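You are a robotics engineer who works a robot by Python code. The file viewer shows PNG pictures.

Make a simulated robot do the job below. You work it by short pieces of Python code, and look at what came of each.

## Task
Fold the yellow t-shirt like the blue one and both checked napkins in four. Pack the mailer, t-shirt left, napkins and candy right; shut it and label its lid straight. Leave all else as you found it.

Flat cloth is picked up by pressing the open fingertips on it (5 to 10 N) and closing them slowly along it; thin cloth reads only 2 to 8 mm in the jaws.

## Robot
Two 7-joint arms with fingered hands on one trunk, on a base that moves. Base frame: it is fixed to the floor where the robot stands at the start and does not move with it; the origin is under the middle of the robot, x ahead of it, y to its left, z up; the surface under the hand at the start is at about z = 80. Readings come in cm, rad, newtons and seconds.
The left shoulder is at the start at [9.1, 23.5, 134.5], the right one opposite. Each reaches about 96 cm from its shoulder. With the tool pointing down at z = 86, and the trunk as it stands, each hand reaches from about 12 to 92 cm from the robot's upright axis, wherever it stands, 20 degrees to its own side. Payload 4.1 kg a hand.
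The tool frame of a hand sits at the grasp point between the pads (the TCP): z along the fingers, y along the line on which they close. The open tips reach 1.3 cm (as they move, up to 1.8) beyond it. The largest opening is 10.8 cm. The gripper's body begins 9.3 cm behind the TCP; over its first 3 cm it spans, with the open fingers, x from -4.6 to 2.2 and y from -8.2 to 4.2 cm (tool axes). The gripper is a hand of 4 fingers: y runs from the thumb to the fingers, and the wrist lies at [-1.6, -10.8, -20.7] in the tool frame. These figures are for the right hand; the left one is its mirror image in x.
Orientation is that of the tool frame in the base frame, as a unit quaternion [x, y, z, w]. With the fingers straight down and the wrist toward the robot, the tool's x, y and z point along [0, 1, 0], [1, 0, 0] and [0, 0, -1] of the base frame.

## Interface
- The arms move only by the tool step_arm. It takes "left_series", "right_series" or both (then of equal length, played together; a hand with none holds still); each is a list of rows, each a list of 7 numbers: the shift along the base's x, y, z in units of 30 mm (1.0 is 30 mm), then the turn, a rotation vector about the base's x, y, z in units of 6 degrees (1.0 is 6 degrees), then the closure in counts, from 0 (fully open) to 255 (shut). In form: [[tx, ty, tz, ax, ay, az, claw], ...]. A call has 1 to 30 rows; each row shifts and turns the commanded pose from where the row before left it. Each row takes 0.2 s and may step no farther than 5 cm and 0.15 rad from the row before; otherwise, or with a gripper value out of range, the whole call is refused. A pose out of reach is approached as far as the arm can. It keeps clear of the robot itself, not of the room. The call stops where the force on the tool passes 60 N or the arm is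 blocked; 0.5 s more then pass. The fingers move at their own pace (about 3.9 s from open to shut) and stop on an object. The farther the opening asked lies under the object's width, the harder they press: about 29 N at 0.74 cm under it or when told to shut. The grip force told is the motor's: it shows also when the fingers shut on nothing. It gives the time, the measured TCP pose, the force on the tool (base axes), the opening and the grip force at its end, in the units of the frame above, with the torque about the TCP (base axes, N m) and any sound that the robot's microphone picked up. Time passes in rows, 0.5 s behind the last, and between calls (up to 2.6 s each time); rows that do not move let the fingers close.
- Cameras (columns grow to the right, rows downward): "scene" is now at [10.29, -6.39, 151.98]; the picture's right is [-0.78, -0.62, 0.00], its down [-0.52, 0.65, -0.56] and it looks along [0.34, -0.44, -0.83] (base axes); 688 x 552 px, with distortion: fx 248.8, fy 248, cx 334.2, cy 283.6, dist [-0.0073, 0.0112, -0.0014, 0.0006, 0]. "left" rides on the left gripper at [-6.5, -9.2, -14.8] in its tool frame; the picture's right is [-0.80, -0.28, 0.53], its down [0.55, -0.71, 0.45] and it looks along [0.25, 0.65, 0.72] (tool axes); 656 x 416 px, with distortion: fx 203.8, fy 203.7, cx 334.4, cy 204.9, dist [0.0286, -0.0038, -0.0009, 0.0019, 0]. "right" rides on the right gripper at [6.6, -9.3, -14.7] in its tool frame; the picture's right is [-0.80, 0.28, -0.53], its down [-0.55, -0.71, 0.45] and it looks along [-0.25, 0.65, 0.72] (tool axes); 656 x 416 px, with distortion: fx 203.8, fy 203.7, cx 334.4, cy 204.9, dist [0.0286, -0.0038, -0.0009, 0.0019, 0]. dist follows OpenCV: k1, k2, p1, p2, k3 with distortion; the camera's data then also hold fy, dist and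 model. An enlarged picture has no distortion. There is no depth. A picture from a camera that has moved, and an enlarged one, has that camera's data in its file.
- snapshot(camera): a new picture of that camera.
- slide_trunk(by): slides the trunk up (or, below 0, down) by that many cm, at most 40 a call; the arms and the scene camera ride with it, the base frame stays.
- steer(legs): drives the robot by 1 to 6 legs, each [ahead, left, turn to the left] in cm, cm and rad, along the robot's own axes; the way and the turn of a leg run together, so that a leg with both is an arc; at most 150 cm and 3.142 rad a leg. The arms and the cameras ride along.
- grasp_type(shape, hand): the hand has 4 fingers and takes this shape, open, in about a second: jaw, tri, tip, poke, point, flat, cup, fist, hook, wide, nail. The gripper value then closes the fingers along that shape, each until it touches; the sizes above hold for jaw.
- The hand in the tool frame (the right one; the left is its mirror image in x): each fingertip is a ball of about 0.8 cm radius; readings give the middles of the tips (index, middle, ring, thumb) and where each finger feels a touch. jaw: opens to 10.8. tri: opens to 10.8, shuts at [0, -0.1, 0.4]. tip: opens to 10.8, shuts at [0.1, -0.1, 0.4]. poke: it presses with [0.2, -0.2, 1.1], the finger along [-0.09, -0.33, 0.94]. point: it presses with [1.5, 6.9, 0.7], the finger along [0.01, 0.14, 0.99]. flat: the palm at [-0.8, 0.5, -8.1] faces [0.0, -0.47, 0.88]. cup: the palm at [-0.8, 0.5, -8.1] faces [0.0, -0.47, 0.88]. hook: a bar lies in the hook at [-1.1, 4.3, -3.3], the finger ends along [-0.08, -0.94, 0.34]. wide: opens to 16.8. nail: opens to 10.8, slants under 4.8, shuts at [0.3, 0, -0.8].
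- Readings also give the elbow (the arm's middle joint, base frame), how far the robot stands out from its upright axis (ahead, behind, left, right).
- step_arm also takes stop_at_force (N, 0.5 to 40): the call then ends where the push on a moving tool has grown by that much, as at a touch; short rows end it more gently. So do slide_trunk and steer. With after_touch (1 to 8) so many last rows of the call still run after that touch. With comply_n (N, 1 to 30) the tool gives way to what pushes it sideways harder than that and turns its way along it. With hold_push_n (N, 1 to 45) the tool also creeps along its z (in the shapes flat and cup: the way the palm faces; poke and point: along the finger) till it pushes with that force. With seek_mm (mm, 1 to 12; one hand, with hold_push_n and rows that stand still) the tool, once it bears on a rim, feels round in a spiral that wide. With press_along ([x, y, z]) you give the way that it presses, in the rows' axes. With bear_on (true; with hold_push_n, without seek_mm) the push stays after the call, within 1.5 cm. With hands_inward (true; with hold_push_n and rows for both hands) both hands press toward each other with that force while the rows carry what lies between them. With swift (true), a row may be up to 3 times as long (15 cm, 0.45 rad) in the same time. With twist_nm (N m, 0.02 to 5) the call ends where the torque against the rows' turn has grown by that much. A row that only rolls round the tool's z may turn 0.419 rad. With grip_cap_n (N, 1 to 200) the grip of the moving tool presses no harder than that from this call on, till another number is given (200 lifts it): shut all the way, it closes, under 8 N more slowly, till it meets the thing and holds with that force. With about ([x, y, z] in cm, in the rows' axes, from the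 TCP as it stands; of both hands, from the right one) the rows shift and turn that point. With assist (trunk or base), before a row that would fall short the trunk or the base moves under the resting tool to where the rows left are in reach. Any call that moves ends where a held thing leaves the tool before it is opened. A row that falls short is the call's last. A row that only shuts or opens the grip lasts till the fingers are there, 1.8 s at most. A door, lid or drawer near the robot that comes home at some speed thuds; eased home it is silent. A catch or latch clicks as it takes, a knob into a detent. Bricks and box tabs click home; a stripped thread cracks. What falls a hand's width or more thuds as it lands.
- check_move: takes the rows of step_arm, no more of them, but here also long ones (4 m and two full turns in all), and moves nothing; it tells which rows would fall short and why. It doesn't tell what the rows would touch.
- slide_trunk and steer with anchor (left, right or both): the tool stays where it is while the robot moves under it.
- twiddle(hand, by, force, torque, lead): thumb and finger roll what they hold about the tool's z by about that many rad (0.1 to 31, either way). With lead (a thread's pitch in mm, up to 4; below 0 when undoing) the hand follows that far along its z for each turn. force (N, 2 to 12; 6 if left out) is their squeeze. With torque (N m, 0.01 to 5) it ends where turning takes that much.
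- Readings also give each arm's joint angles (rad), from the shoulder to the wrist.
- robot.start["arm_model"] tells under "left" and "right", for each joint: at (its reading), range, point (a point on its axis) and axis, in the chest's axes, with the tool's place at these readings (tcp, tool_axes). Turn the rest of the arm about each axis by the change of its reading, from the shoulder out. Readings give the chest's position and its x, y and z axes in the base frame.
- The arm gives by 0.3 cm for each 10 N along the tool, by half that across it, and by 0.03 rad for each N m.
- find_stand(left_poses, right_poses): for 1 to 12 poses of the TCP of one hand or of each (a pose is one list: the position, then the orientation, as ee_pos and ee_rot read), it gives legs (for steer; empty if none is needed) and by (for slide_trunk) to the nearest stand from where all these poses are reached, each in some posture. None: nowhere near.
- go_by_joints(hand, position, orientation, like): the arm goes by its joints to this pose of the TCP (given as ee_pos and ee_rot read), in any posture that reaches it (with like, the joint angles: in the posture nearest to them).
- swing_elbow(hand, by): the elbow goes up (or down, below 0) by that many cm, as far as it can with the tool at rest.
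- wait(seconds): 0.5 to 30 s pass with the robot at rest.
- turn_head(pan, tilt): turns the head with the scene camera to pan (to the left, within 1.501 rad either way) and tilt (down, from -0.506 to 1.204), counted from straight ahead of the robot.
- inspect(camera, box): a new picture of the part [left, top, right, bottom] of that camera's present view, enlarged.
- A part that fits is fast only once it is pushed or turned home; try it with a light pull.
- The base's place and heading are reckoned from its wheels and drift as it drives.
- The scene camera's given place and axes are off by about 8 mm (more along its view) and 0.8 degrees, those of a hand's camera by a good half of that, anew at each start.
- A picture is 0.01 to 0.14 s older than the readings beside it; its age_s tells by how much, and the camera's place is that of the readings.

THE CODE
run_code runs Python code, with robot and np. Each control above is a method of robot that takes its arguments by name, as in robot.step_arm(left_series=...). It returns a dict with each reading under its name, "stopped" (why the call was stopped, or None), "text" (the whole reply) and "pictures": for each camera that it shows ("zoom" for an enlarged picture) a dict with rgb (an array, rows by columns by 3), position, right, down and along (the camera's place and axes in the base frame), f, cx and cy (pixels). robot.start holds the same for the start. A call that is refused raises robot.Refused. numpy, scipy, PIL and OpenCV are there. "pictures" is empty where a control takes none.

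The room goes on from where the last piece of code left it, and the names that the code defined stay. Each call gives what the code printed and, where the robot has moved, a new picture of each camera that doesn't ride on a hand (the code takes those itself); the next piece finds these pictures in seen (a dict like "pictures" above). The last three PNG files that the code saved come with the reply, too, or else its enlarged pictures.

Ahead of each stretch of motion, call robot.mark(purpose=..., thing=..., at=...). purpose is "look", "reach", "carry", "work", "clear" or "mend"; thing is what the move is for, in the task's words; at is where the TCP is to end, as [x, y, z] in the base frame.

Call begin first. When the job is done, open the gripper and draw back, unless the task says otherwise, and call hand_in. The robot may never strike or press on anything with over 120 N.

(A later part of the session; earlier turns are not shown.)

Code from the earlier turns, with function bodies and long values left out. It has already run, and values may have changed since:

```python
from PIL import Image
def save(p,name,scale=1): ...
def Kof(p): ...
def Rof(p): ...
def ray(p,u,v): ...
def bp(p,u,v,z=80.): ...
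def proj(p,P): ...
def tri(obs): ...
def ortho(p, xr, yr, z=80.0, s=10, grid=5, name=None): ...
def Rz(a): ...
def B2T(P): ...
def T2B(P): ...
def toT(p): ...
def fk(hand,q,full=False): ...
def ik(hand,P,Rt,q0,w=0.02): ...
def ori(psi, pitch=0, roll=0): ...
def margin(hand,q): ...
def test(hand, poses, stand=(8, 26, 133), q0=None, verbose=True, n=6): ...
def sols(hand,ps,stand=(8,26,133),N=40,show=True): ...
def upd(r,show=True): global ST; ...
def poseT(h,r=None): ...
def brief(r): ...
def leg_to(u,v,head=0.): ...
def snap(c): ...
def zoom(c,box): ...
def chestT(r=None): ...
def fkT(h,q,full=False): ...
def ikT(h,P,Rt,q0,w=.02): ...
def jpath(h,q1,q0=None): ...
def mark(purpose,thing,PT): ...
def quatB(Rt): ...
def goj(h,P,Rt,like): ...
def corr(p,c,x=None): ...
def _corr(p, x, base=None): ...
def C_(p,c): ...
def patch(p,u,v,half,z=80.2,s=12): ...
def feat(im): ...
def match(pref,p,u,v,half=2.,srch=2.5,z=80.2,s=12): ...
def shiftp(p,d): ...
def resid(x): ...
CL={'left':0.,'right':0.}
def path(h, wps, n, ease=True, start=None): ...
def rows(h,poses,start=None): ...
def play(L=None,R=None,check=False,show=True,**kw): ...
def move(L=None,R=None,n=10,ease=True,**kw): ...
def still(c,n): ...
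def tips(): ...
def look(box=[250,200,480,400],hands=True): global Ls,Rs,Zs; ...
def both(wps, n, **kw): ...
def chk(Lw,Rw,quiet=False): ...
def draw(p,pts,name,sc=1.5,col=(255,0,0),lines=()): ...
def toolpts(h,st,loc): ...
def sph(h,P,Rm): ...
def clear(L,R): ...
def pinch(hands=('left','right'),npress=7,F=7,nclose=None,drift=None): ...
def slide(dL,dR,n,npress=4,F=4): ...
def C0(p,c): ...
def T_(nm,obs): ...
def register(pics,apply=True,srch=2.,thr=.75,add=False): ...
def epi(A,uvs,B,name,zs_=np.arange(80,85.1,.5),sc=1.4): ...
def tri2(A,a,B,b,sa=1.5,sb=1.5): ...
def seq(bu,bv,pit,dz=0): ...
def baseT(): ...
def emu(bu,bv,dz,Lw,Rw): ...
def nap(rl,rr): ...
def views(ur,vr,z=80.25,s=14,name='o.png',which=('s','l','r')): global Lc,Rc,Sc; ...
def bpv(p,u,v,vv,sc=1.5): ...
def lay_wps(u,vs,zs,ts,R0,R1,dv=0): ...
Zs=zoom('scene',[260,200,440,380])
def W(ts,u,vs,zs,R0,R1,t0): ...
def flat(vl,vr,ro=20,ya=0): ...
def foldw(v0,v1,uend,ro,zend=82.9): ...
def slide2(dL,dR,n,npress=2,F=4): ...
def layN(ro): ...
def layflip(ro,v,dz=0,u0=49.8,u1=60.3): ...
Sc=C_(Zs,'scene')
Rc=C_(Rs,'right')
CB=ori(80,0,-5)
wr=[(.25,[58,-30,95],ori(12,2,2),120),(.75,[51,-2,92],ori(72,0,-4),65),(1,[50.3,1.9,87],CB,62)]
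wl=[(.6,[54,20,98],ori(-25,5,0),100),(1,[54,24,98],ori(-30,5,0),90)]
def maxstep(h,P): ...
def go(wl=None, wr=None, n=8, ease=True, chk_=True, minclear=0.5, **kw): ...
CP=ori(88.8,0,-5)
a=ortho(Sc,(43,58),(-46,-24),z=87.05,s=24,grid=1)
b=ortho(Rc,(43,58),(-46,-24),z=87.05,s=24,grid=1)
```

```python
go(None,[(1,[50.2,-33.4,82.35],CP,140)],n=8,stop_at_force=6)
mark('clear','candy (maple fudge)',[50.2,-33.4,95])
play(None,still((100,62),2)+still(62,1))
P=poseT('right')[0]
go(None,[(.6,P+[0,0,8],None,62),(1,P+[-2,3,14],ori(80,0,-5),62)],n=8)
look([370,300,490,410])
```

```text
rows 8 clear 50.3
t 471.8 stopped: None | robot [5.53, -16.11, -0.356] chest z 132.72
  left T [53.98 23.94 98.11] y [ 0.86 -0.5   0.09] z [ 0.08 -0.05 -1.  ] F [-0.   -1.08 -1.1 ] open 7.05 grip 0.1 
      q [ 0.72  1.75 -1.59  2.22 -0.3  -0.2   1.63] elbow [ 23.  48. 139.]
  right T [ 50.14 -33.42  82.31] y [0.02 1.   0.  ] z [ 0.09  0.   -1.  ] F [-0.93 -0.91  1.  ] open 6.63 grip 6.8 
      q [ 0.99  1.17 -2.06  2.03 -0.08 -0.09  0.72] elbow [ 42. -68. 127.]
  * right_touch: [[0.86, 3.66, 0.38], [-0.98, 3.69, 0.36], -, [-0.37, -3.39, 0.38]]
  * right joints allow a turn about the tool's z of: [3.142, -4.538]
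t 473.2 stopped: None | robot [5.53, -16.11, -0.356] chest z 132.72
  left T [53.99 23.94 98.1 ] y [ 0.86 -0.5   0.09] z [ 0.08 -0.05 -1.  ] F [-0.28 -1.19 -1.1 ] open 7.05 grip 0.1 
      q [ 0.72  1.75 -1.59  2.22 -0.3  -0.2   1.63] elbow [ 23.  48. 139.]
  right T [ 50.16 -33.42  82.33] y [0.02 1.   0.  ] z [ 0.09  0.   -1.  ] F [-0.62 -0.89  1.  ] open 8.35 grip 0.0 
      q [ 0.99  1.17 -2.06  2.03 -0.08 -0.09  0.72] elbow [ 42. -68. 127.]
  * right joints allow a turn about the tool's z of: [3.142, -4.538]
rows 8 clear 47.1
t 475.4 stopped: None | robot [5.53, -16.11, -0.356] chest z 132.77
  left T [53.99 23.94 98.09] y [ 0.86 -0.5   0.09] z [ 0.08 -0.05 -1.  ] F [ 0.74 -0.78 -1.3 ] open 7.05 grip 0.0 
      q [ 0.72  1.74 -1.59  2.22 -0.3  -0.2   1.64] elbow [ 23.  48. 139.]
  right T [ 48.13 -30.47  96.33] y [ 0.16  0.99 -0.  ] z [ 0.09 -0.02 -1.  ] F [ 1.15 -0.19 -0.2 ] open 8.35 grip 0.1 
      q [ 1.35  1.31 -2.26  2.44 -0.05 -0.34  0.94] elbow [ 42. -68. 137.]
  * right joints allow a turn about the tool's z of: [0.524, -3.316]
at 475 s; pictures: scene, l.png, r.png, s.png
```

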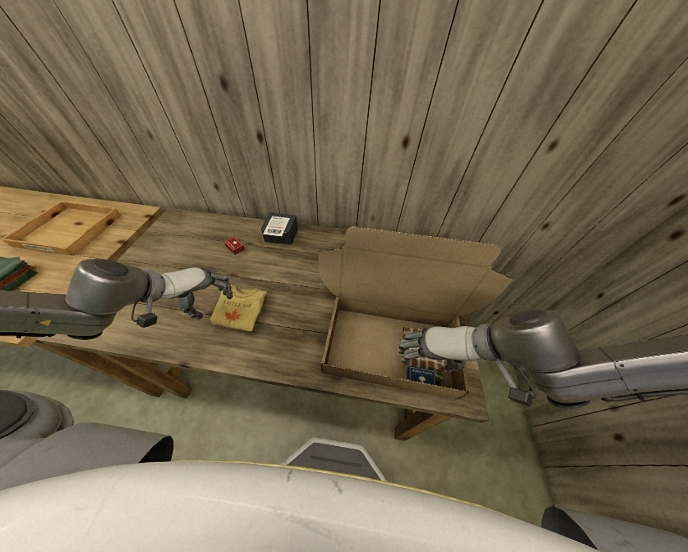

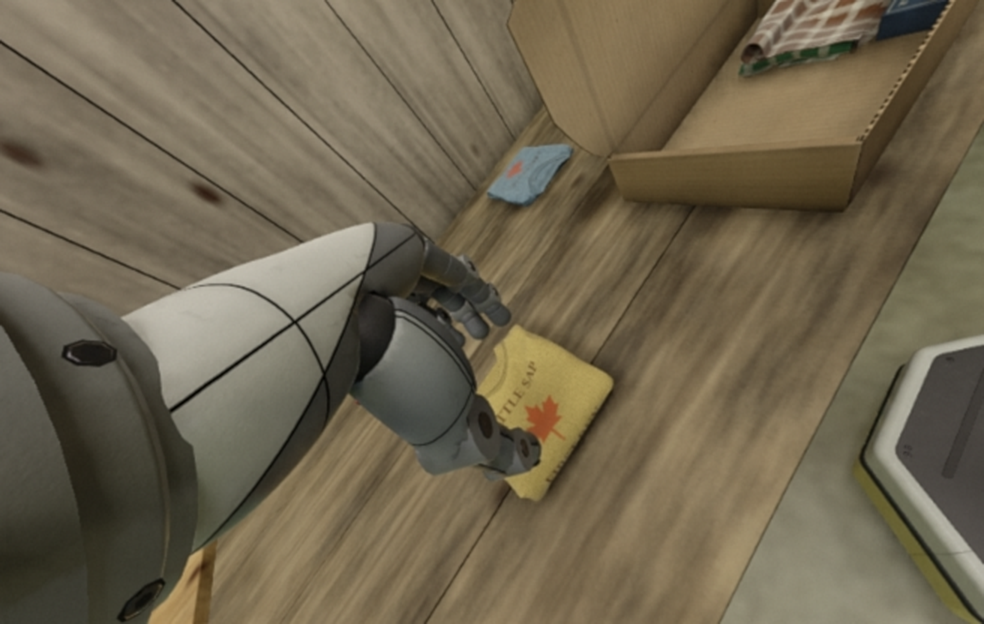

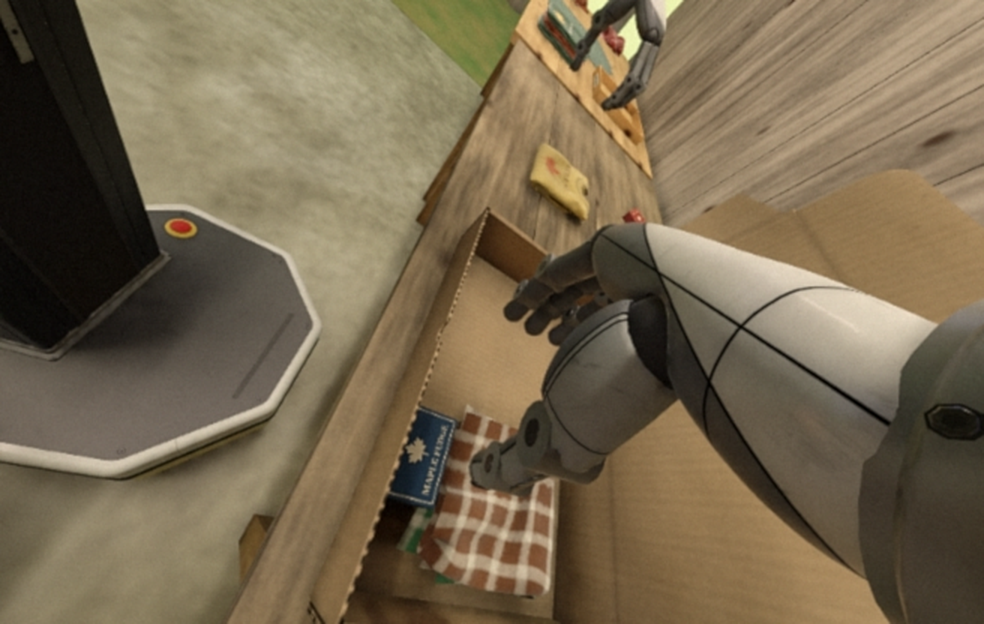

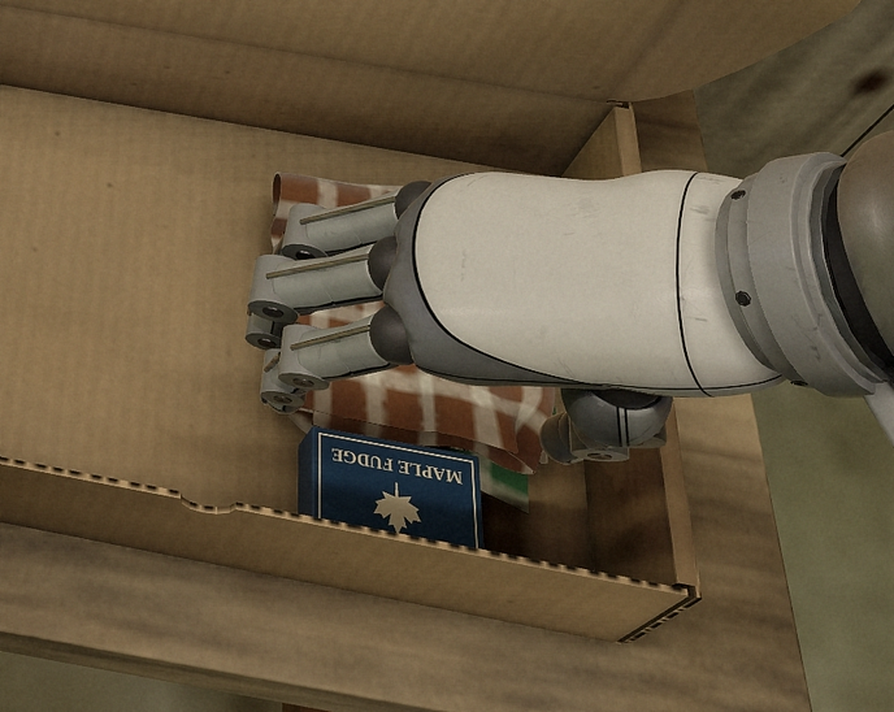

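```python
def twistw(p0,P0=(62.4,26),P1=(47.3,9)):
    out=[([P0[0],P0[1],92],ori(p0,0,0))]
    for s in np.linspace(0,1,7): out.append(([P0[0]+(P1[0]-P0[0])*s,P0[1]+(P1[1]-P0[1])*s,82],ori(p0+176*s,0,0)))
    out+=[([P1[0],P1[1],92],ori(p0+176,0,0)),([75,30,92],ori(75,0,-3)),([92.1,39.5,88],ori(54,2,-5)),([92.1,39.5,82],ori(54,2,-5))]
    return out
for bu,bv in [(18,34),(19,38)]:
  for p0 in (-90,-60,-45):
    print(bu,bv,p0);emu(bu,bv,0,None,[([bu+42,bv-12,96],ori(20,0,0)),([bu+44,bv-9,96],ori(-20,0,0))]+twistw(p0))
```

```text
18 34 -90
    right hand would fall short: row 3, 4, 5 (row 3: joint 6, 7 at its end (1 is at the shoulder); short by 2.2 cm and 0.646 rad; another posture of the arm reaches the last pose; with assist the robot looks for a place from which the rows are in reach)
18 34 -60
    right hand would fall short: row 3 (row 3: joint 6, 7 at its end (1 is at the shoulder); short by 0.6 cm and 0.105 rad; another posture of the arm reaches the last pose; with assist the robot looks for a place from which the rows are in reach)
18 34 -45
    every row is in reach
19 38 -90
    right hand would fall short: row 3, 4, 5 (row 3: joint 6, 7 at its end (1 is at the shoulder); short by 2.6 cm and 0.646 rad; another posture of the arm reaches the last pose; with assist the robot looks for a place from which the rows are in reach)
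19 38 -60
    right hand would fall short: row 3 (row 3: joint 6, 7 at its end (1 is at the shoulder); short by 0.6 cm and 0.087 rad; another posture of the arm reaches the last pose; with assist the robot looks for a place from which the rows are in reach)
19 38 -45
    every row is in reach
at 475 s; pictures: scene
```

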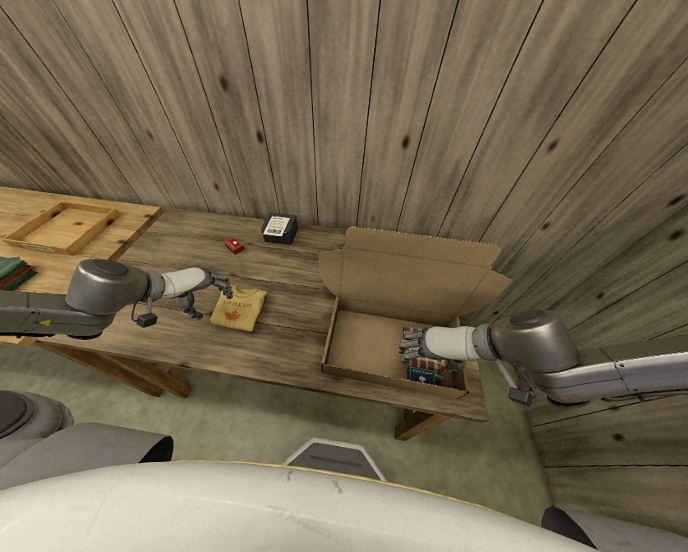

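```python
b=baseT();print(b)
mark('reach','yellow t-shirt',[62.4,26,92])
go(None,[(1,[b[0]+43,b[1]-9,95],ori(-43,0,0),65)],n=12)
upd(robot.steer(legs=[leg_to(18,35)]))
look([290,240,450,420])
register([Zs,zoom('scene',[150,200,330,400]),zoom('scene',[420,230,660,440])])
views((50,78),(12,40),s=18,z=83)
```

```text
[ 10.74 -13.45]
rows 19 clear 29.7
Traceback (most recent call last):
  File "code158", line 3, in <module>
    go(None,[(1,[b[0]+43,b[1]-9,95],ori(-43,0,0),65)],n=12)
    ~~^^^^^^^^^^^^^^^^^^^^^^^^^^^^^^^^^^^^^^^^^^^^^^^^^^^^^
  File "code153", line 19, in go
    if 'every row is in reach' not in t: raise Exception(t)
                                         ^^^^^^^^^^^^^^^^^^
Exception: right hand would fall short: row 10, 11, 12, 13, 15 (row 10: joint 3, 4 at its end (1 is at the shoulder); short by 0.7 cm and 0.157 rad; another posture of the arm reaches the last pose; with assist the robot looks for a place from which the rows are in reach)
right fingertips at the last pose, as now bent (base frame): [[45.1, -44.2, 94.6], [43.4, -45.0, 94.5], [41.8, -45.9, 95.0], [39.6, -36.1, 94.6]]
at 475 s; pictures: scene
```

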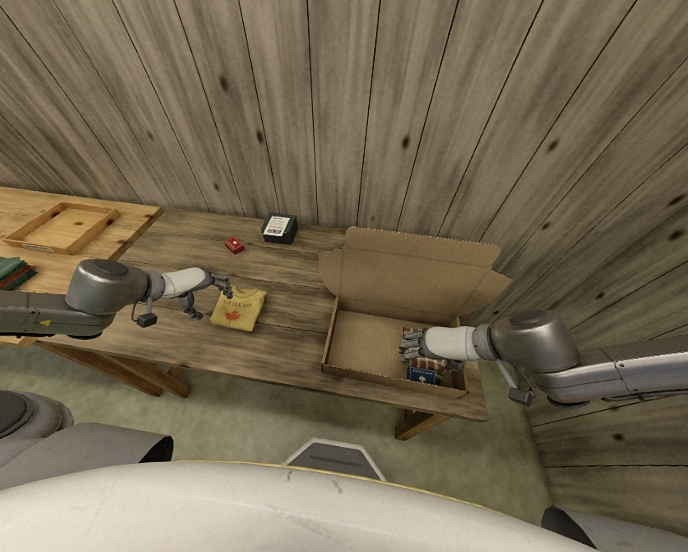

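```python
go(None,[(1,[b[0]+44,b[1]-10,94],ori(25,0,0),65)],n=8)
upd(robot.steer(legs=[leg_to(18,35)]))
look([290,240,450,420])
register([Zs,zoom('scene',[150,200,330,400]),zoom('scene',[420,230,660,440])])
views((50,78),(12,40),s=18,z=83)
```

```text
rows 9 clear 40.6
t 477.5 stopped: None | robot [5.53, -16.11, -0.356] chest z 132.68
  left T [54.01 24.   98.08] y [ 0.86 -0.5   0.09] z [ 0.08 -0.05 -1.  ] F [ 0.61 -1.27 -0.8 ] open 7.05 grip 0.0 
      q [ 0.72  1.75 -1.59  2.22 -0.3  -0.2   1.63] elbow [ 23.  48. 139.]
  right T [ 54.77 -23.38  94.  ] y [0.91 0.42 0.  ] z [-0.  0. -1.] F [-0.08 -0.35 -1.4 ] open 8.27 grip 0.0 
      q [ 1.07  0.97 -1.87  2.42  0.07 -1.2   1.71] elbow [ 48. -62. 125.]
  * right joints allow a turn about the tool's z of: [1.222, -4.189]
t 480.9 stopped: None | robot [29.91, 26.35, -0.376] chest z 132.68
  left T [61.69 71.44 98.01] y [ 0.85 -0.52  0.09] z [ 0.08 -0.05 -1.  ] F [-0.69  0.37 -1.3 ] open 7.05 grip 0.1 
      q [ 0.72  1.75 -1.59  2.22 -0.3  -0.2   1.63] elbow [ 31.  96. 139.]
  right T [61.45 24.09 94.01] y [0.92 0.4  0.  ] z [ 0.  0. -1.] F [ 0.72 -0.47 -0.4 ] open 8.27 grip 0.1 
      q [ 1.07  0.97 -1.87  2.42  0.07 -1.2   1.7 ] elbow [ 54. -14. 125.]
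matches 69 inliers 63 shift [0.43 0.06] turn deg 0.32 centre [90.95 20.85]
at 481 s; pictures: scene, r.png, s.png, o.png
```

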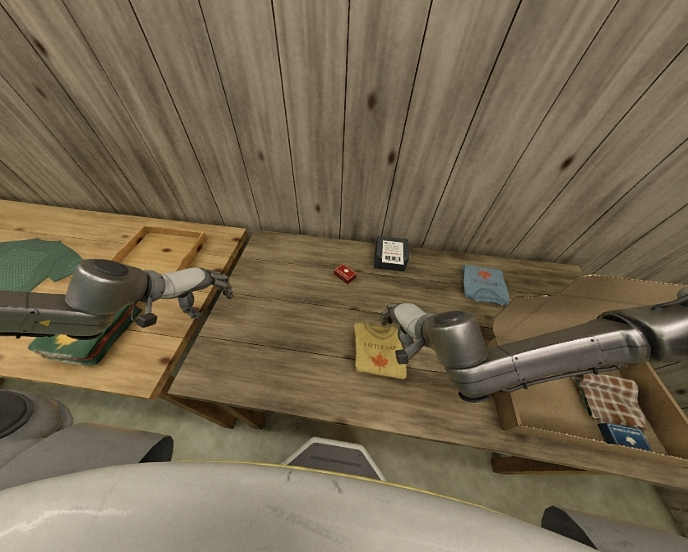

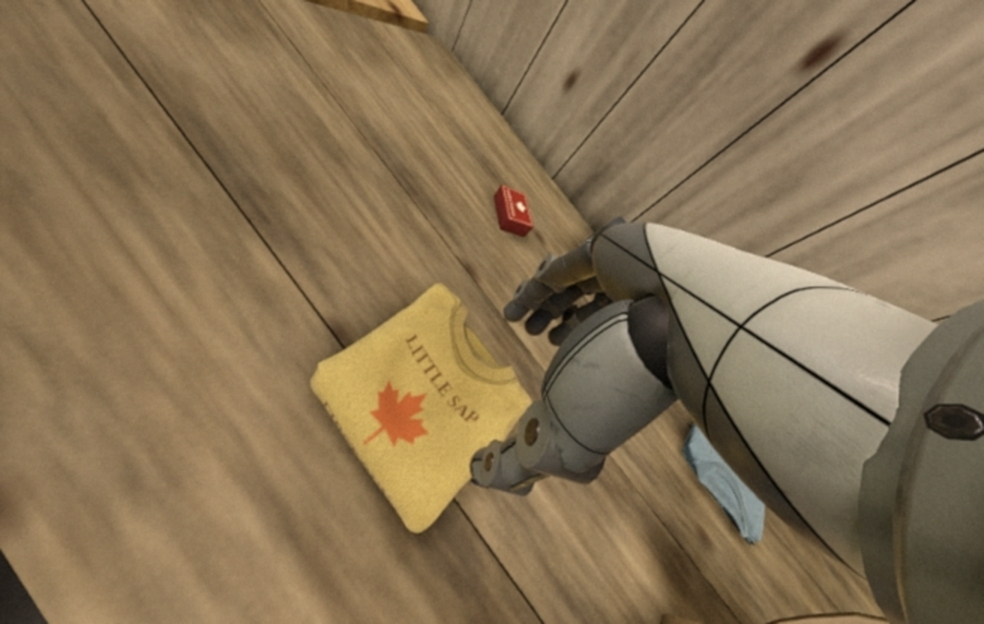

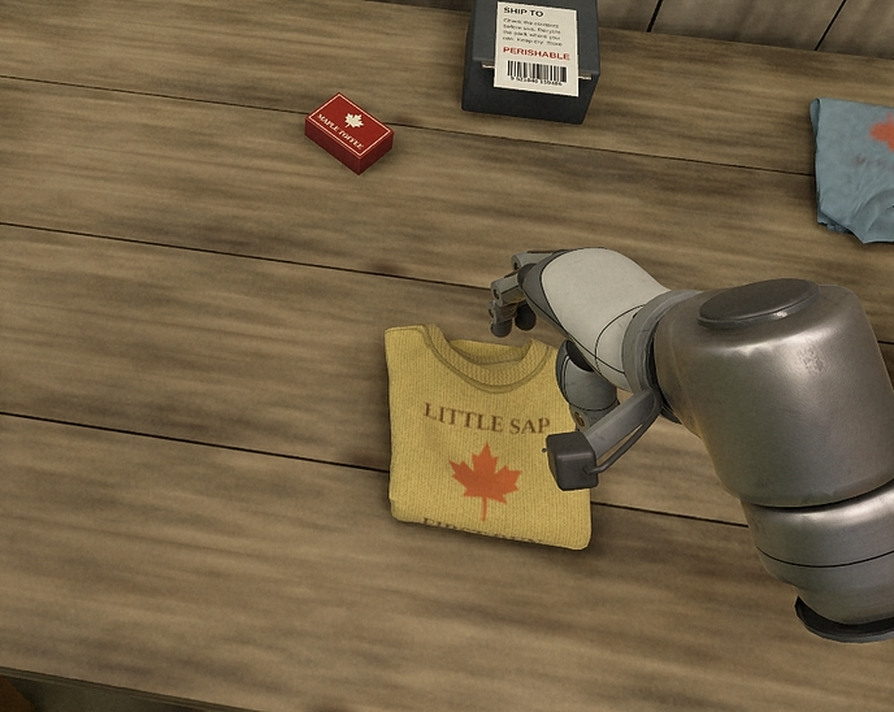

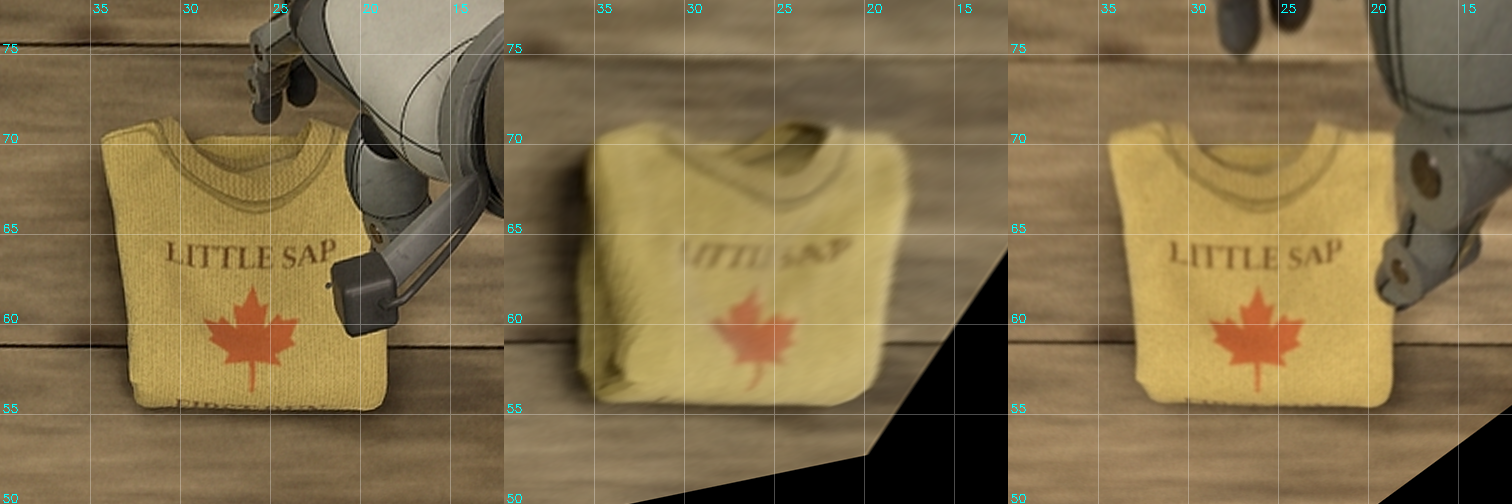

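```python
import inspect as _i
print(baseT(), poseT('left'), poseT('right'), CL)
```

```text
[18.16 34.65] (array([61.83, 71.34, 98.01]), array([[ 0.51,  0.85,  0.08],
       [ 0.86, -0.51, -0.05],
       [-0.  ,  0.09, -1.  ]])) (array([61.86, 23.99, 94.01]), array([[-0.41,  0.91,  0.  ],
       [ 0.91,  0.41,  0.  ],
       [-0.  ,  0.  , -1.  ]])) {'left': 90, 'right': 65}
at 481 s; pictures: none, as the robot has not moved
```

```python
S0=snap('scene');save(S0,'full.png',1.5)
look([150,100,520,400])
```

```text
at 481 s; pictures: l.png, r.png, s.png
```

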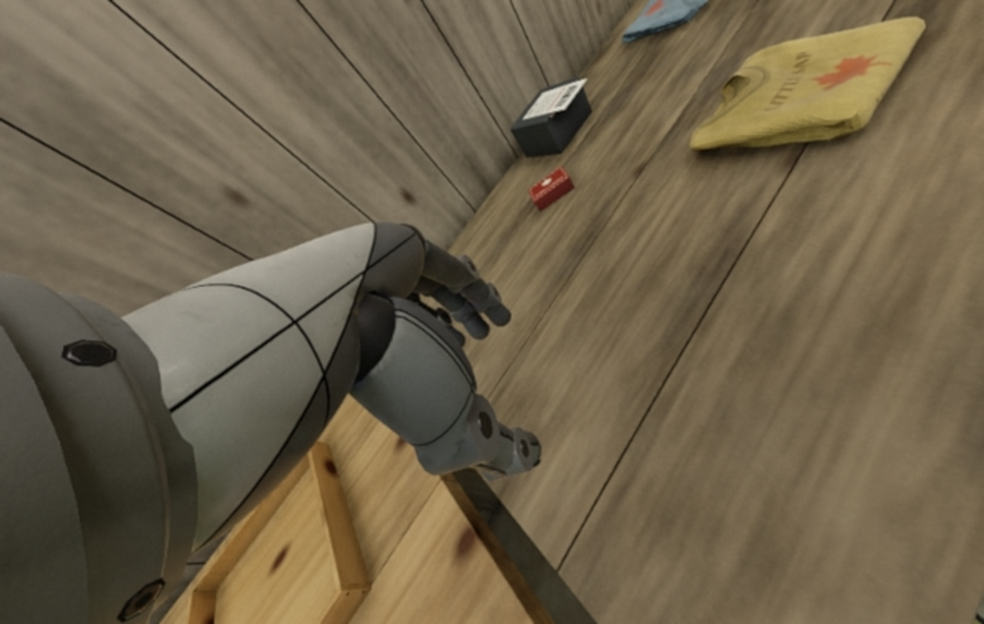

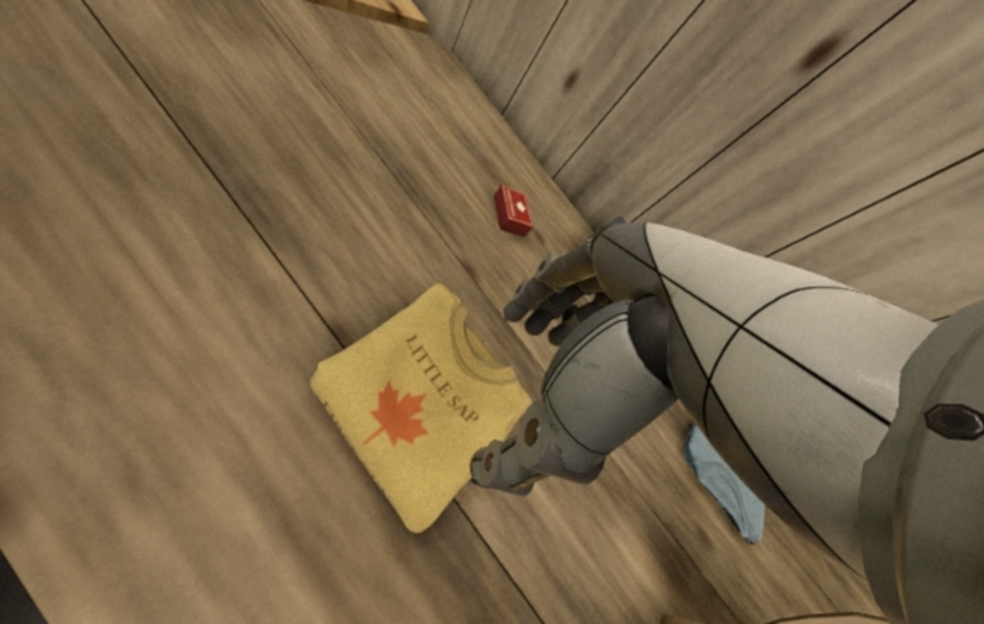

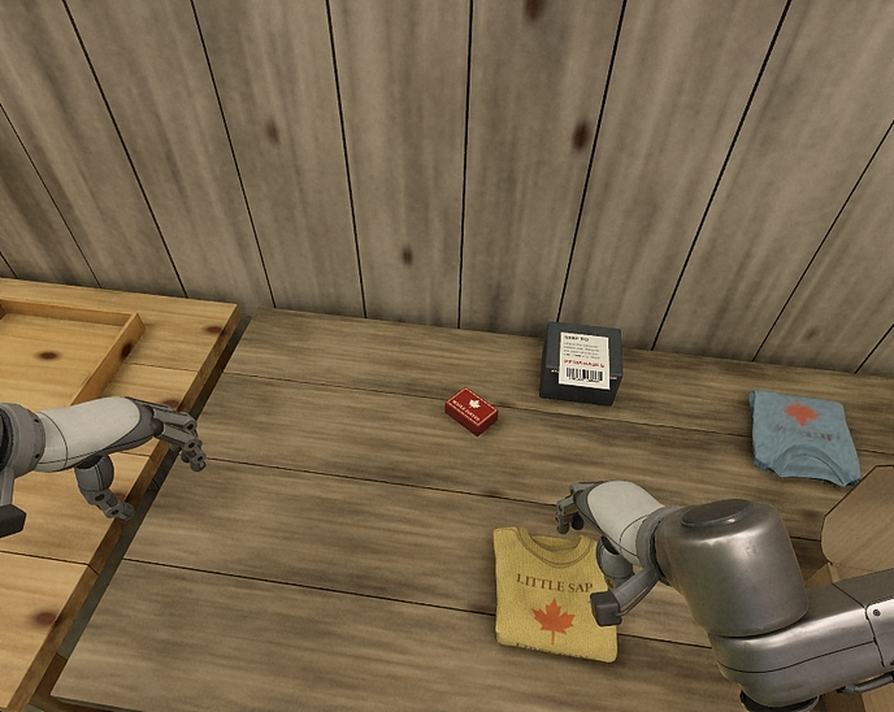

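View /tmp/full.png

```text
The path /tmp/full.png does not exist. Please provide a valid path.
```

```python
import os;print(os.getcwd())
views((50,76),(14,40),z=82,s=16,which=('s','r'))
chk(None,twistw(-45,P0=(62.4,26)))
```

```text
/workdir/runs/start0
    every row is in reach
at 481 s; pictures: scene, o.png
```

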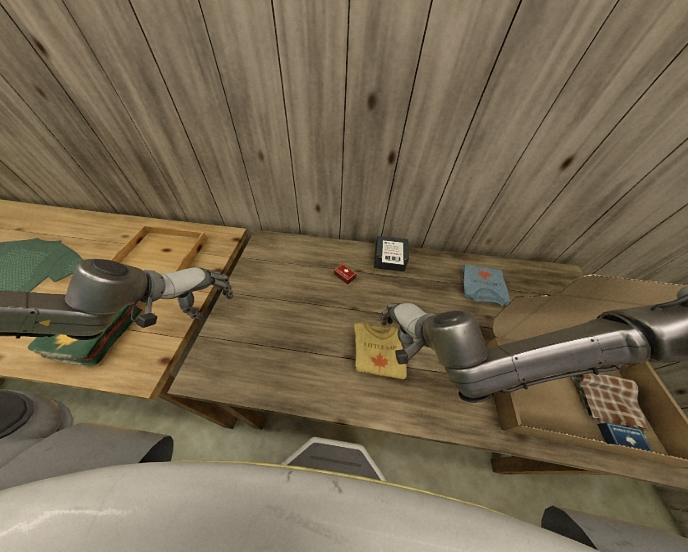

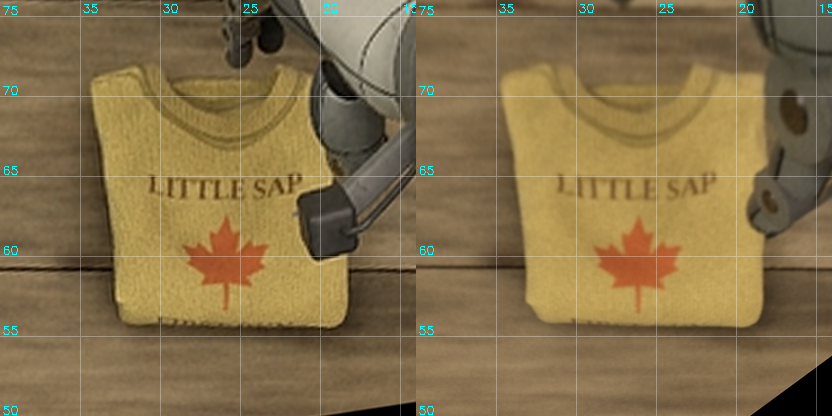

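```python
mark('reach','yellow t-shirt',[62.4,26,83.3])
r=go(None,[(.75,[62.4,26,87],ori(-45,0,0),65),(1,[62.4,26,83.3],ori(-45,0,0),65)],n=11)
mark('work','yellow t-shirt',[57.5,20.3,82])
r=slide2(None,(-5,-5.7,59),10,npress=4,F=5)
print(poseT('right'))
look([230,250,480,450])
views((42,76),(6,40),z=82,s=14,which=('s','l','r'))
```

```text
rows 15 clear 27.8
t 484.4 stopped: None | robot [29.91, 26.35, -0.376] chest z 132.71
  left T [61.83 71.27 98.05] y [ 0.85 -0.51  0.09] z [ 0.08 -0.05 -1.  ] F [-0.22  1.1  -0.3 ] open 7.05 grip 0.1 
      q [ 0.72  1.75 -1.6   2.23 -0.3  -0.21  1.63] elbow [ 31.  96. 139.]
  right T [62.38 25.94 83.28] y [ 0.71 -0.71 -0.  ] z [-0.  0. -1.] F [0.05 0.67 0.7 ] open 8.27 grip 0.0 
      q [ 0.87  0.51 -1.72  2.06  0.44 -1.95  2.64] elbow [ 55.  -1. 111.]
  * right joints allow a turn about the tool's z of: [0.349, -6.283]
t 487.9 stopped: None | robot [29.91, 26.35, -0.376] chest z 132.71
  left T [61.82 71.26 98.05] y [ 0.85 -0.51  0.09] z [ 0.08 -0.05 -1.  ] F [-0.39  1.24 -0.3 ] open 7.05 grip 0.0 
      q [ 0.72  1.75 -1.59  2.22 -0.3  -0.2   1.63] elbow [ 31.  96. 139.]
  right T [57.42 20.24 82.09] y [0.97 0.24 0.  ] z [ 0.  0. -1.] F [1.56 0.41 2.9 ] open 8.29 grip 0.1 
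      q [ 0.98  0.86 -2.16  2.2  -0.24 -1.24  2.09] elbow [ 54. -12. 120.]
  * right joints allow a turn about the tool's z of: [1.222, -6.109]
(array([57.42, 20.24, 82.09]), array([[-0.24,  0.97,  0.  ],
       [ 0.97,  0.24,  0.  ],
       [ 0.  ,  0.  , -1.  ]]))
at 488 s; pictures: scene, r.png, s.png, o.png
```

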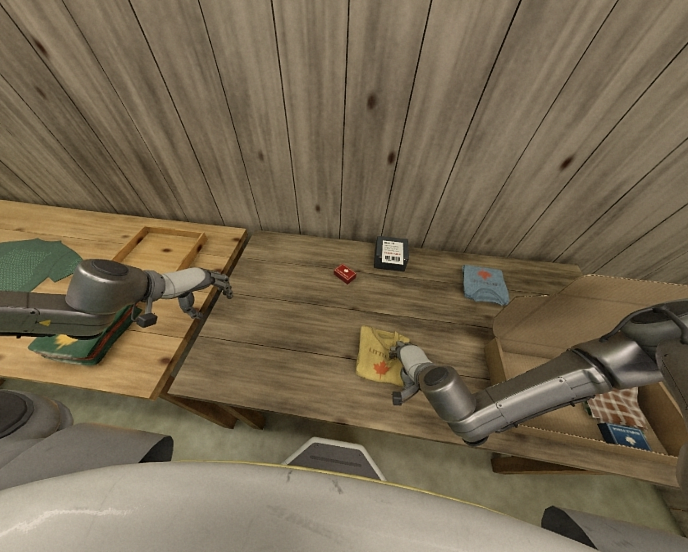

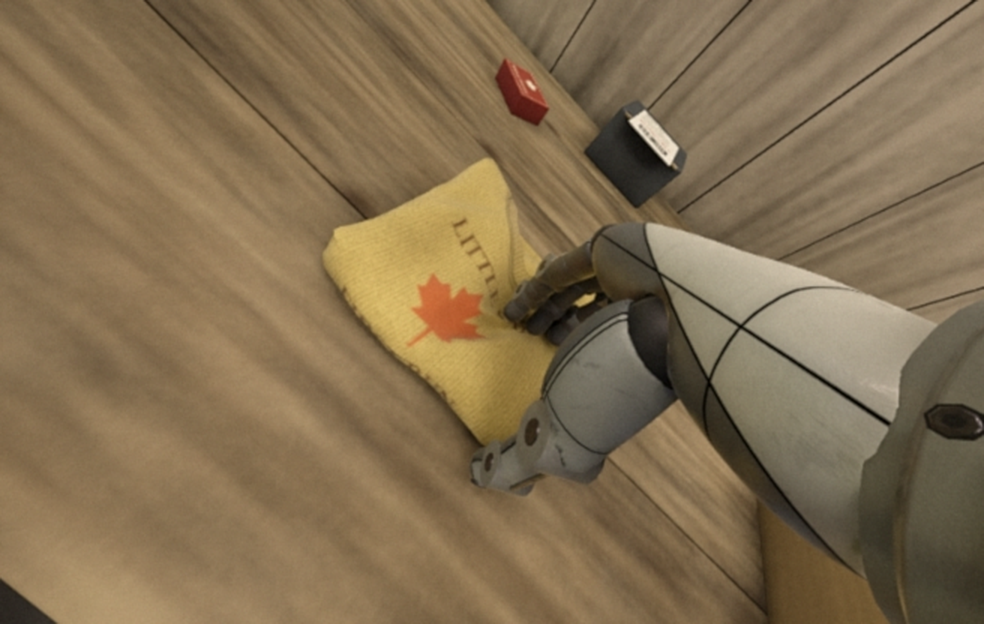

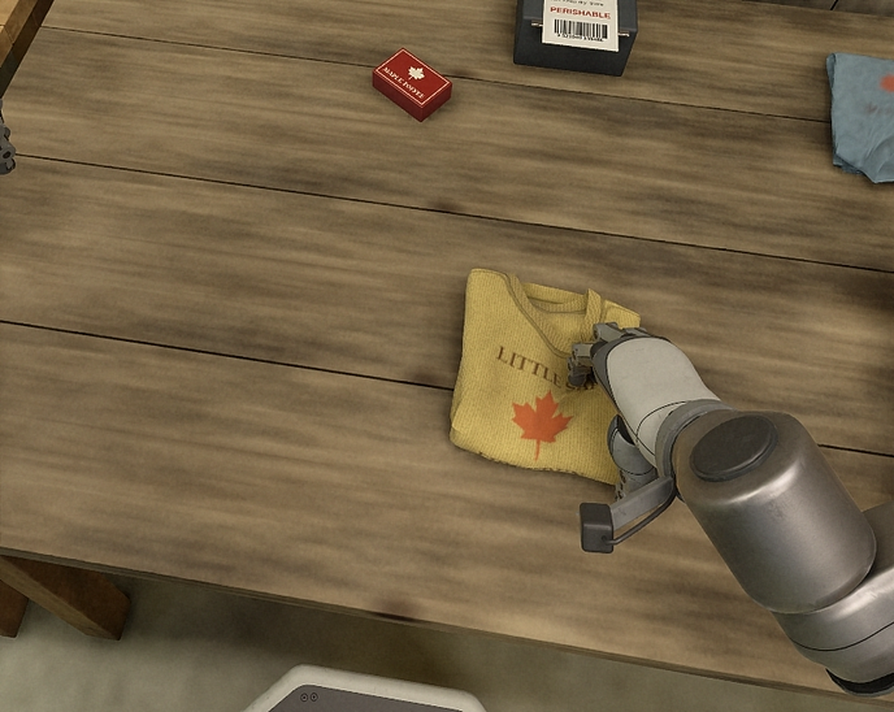

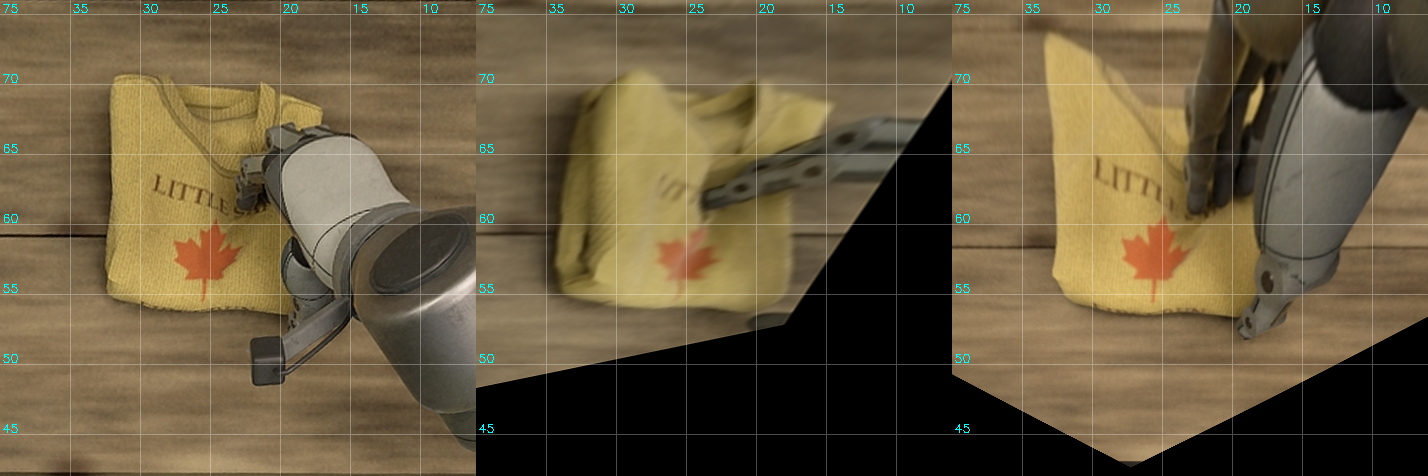

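```python
print(r['text'])
print(tips())
for p0 in (14,0,-15,-30):
    print(p0);chk(None,twistw(p0,P0=(61,25))[:9])
```

```text
t: 487.9
left_ee_pos: [84.07, 44.06, 98.05]
left_ee_rot: [0.947, 0.319, 0.013, 0.044]
left_ft_force: [0.1, 1.3, -0.3]
left_wrist_torque: [-0.24, 0.05, -0.21]
left_opening: 7.05
left_finger_force: 0.0
left_shape: jaw
left_fingertips: [[-0.88, 4.18, 0.35], [0.93, 4.23, 0.45], [2.87, 4.25, 0.04], [0.48, -4.19, 0.38]]
left_joint angles: [0.716, 1.745, -1.595, 2.224, -0.304, -0.202, 1.634]
left_elbow: [64.8, 78.4, 138.6]
right_ee_pos: [60.98, -1.65, 82.09]
right_ee_rot: [0.754, 0.657, 0.002, 0.001]
right_ft_force: [1.6, -0.2, 2.9]
right_wrist_torque: [-0.11, -0.02, -0.13]
right_opening: 8.29
right_finger_force: 0.1
right_shape: jaw
right_fingertips: [[0.96, 4.84, 0.46], [-1.04, 4.95, 0.47], [-2.83, 4.96, 0.03], [-0.49, -4.75, 0.28]]
right_joint angles: [0.981, 0.862, -2.164, 2.204, -0.236, -1.241, 2.093]
right_elbow: [45.5, -30.6, 119.7]
right joints allow a turn about the tool's z of: [1.222, -6.109]
trunk travel left (down, up): [-83.4, 10.6]
robot x, y, heading: [29.91, 26.35, -0.376]
stands out: [52.0, 29.0, 69.0, 55.0]
chest position: [29.87, 26.31, 132.71]
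chest axes: [[0.9293, -0.3693, -0.0026], [0.3693, 0.9293, -0.001], [0.0028, 0.0, 1.0]]
head pan, tilt: [0.15, 0.901]
left 7.05 [[-0.88, 4.18, 0.35], [0.93, 4.23, 0.45], [2.87, 4.25, 0.04], [0.48, -4.19, 0.38]]
right 8.29 [[0.96, 4.84, 0.46], [-1.04, 4.95, 0.47], [-2.83, 4.96, 0.03], [-0.49, -4.75, 0.28]]
None
14
    every row is in reach
0
    every row is in reach
-15
    every row is in reach
-30
    every row is in reach
at 488 s; pictures: scene
```

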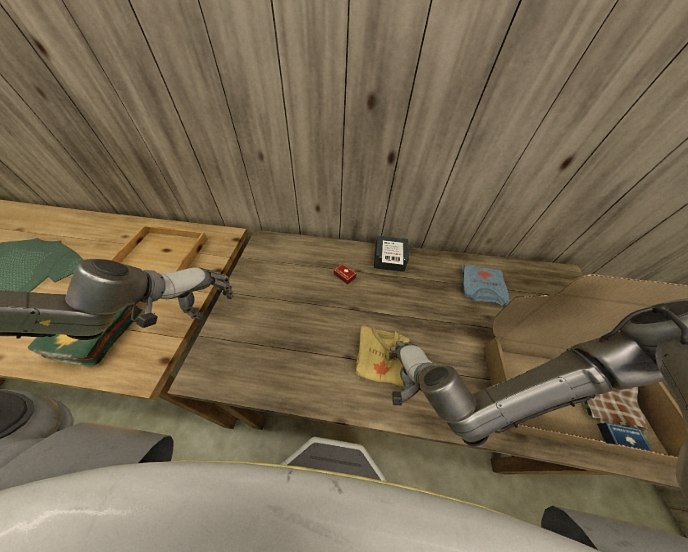

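```python
mark('mend','yellow t-shirt',[60.8,25,82])
r=go(None,[(.25,[57.6,20.6,85.6],ori(4,1,0),65),(.75,[60.7,24.9,86],ori(-42,3,0),65),(1,[60.8,25,82.4],ori(-45,3,0),65)],n=11)
r=play(None,still(65,7),hold_push_n=8,press_along=[0,0,-1])
print([l for l in r['text'].split('\n') if 'touch' in l or 'torque' in l])
look([230,250,480,450])
views((42,76),(6,40),z=82,s=14,which=('s','l','r'))
```

```text
rows 15 clear 28.9
t 491.3 stopped: None | robot [29.91, 26.35, -0.376] chest z 132.74
  left T [61.81 71.27 98.05] y [ 0.85 -0.51  0.09] z [ 0.08 -0.05 -1.  ] F [-0.35  1.15 -0.1 ] open 7.05 grip 0.0 
      q [ 0.72  1.74 -1.6   2.23 -0.3  -0.21  1.63] elbow [ 31.  96. 139.]
  right T [60.77 25.02 82.31] y [ 0.7  -0.71  0.05] z [ 0.04 -0.04 -1.  ] F [-0.11  0.28  1.6 ] open 8.27 grip 0.0 
      q [ 0.9   0.49 -1.82  2.07  0.44 -1.97  2.75] elbow [ 56.  -0. 111.]
  * right joints allow a turn about the tool's z of: [0.175, -6.283]
t 492.9 stopped: None | robot [29.91, 26.35, -0.376] chest z 132.75
  left T [61.79 71.27 98.06] y [ 0.85 -0.51  0.09] z [ 0.08 -0.05 -1.  ] F [-0.09  1.04 -0.3 ] open 7.05 grip 0.1 
      q [ 0.72  1.74 -1.6   2.22 -0.3  -0.21  1.63] elbow [ 31.  96. 139.]
  right T [60.79 25.04 82.04] y [ 0.71 -0.71  0.05] z [ 0.03 -0.03 -1.  ] F [0.17 0.39 7.7 ] open 8.11 grip 0.0 
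      q [ 0.9   0.49 -1.82  2.07  0.44 -1.96  2.74] elbow [ 56.  -0. 111.]
  * right joints allow a turn about the tool's z of: [0.175, -6.283]
['left_wrist_torque: [-0.18, 0.14, -0.05]', 'right_wrist_torque: [0.0, 0.15, 0.02]']
at 493 s; pictures: scene, r.png, s.png, o.png
```

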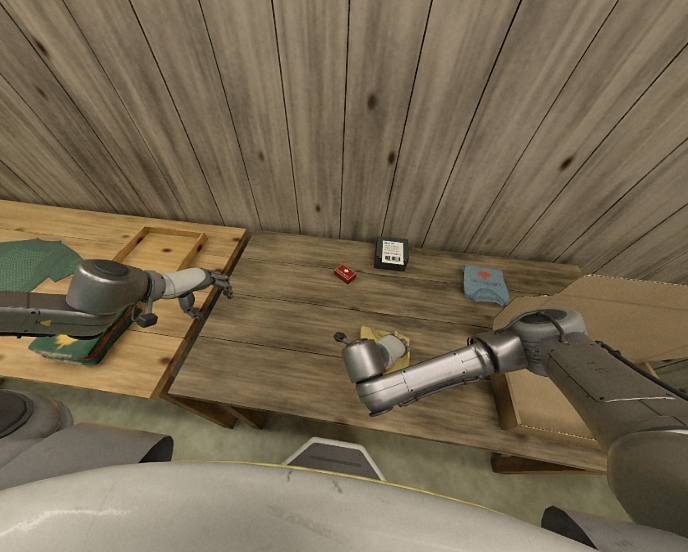

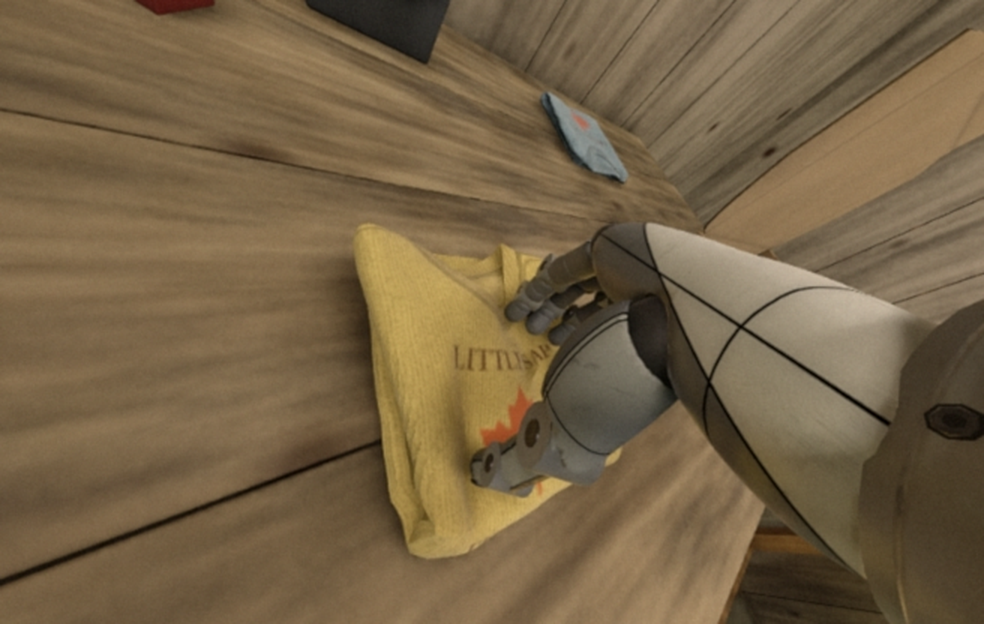

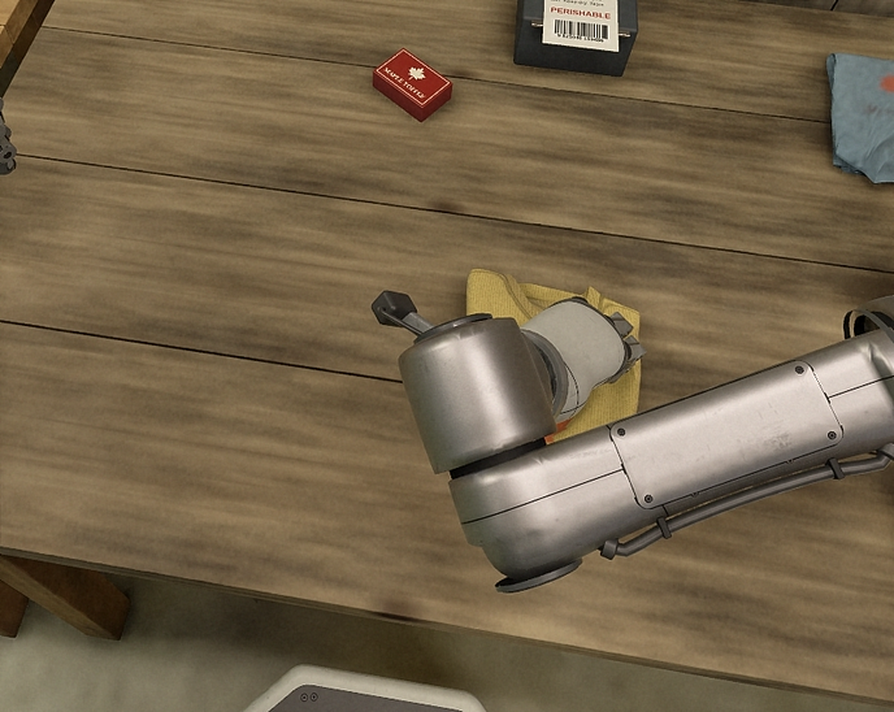

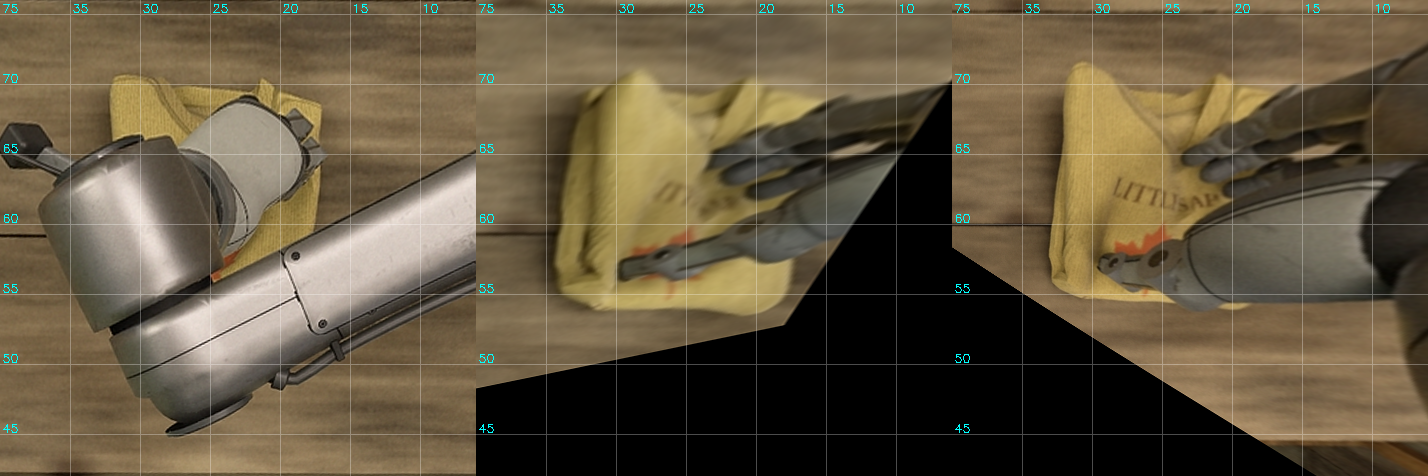

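```python
mark('work','yellow t-shirt',[58.3,21,82])
r=slide2(None,(-2.5,-4,45),8,npress=1,F=8)
print([l for l in r['text'].split('\n') if 'touch' in l or 'torque' in l or 'right_fingertips' in l])
look([230,250,480,450])
views((42,76),(6,40),z=82,s=14,which=('s','l','r'))
```

```text
t 495.5 stopped: None | robot [29.91, 26.35, -0.376] chest z 132.74
  left T [61.79 71.29 98.05] y [ 0.85 -0.51  0.09] z [ 0.08 -0.05 -1.  ] F [-0.13  1.13 -0.2 ] open 7.05 grip 0.1 
      q [ 0.72  1.74 -1.6   2.22 -0.3  -0.2   1.63] elbow [ 31.  96. 139.]
  right T [58.25 21.12 82.03] y [ 1.   -0.    0.04] z [ 0.04 -0.   -1.  ] F [0.57 1.52 8.6 ] open 6.86 grip 1.9 
      q [ 1.03  0.74 -2.22  2.2  -0.11 -1.48  2.35] elbow [ 57.  -8. 119.]
  * right joints allow a turn about the tool's z of: [1.047, -6.283]
['left_wrist_torque: [-0.14, 0.14, -0.06]', 'right_wrist_torque: [0.08, 0.21, -0.12]', 'right_fingertips: [[0.79, 3.97, 0.34], [-0.99, 4.2, 0.51], [-2.74, 3.84, 0.02], [-0.36, -4.08, 0.3]]']
at 496 s; pictures: scene, r.png, s.png, o.png
```

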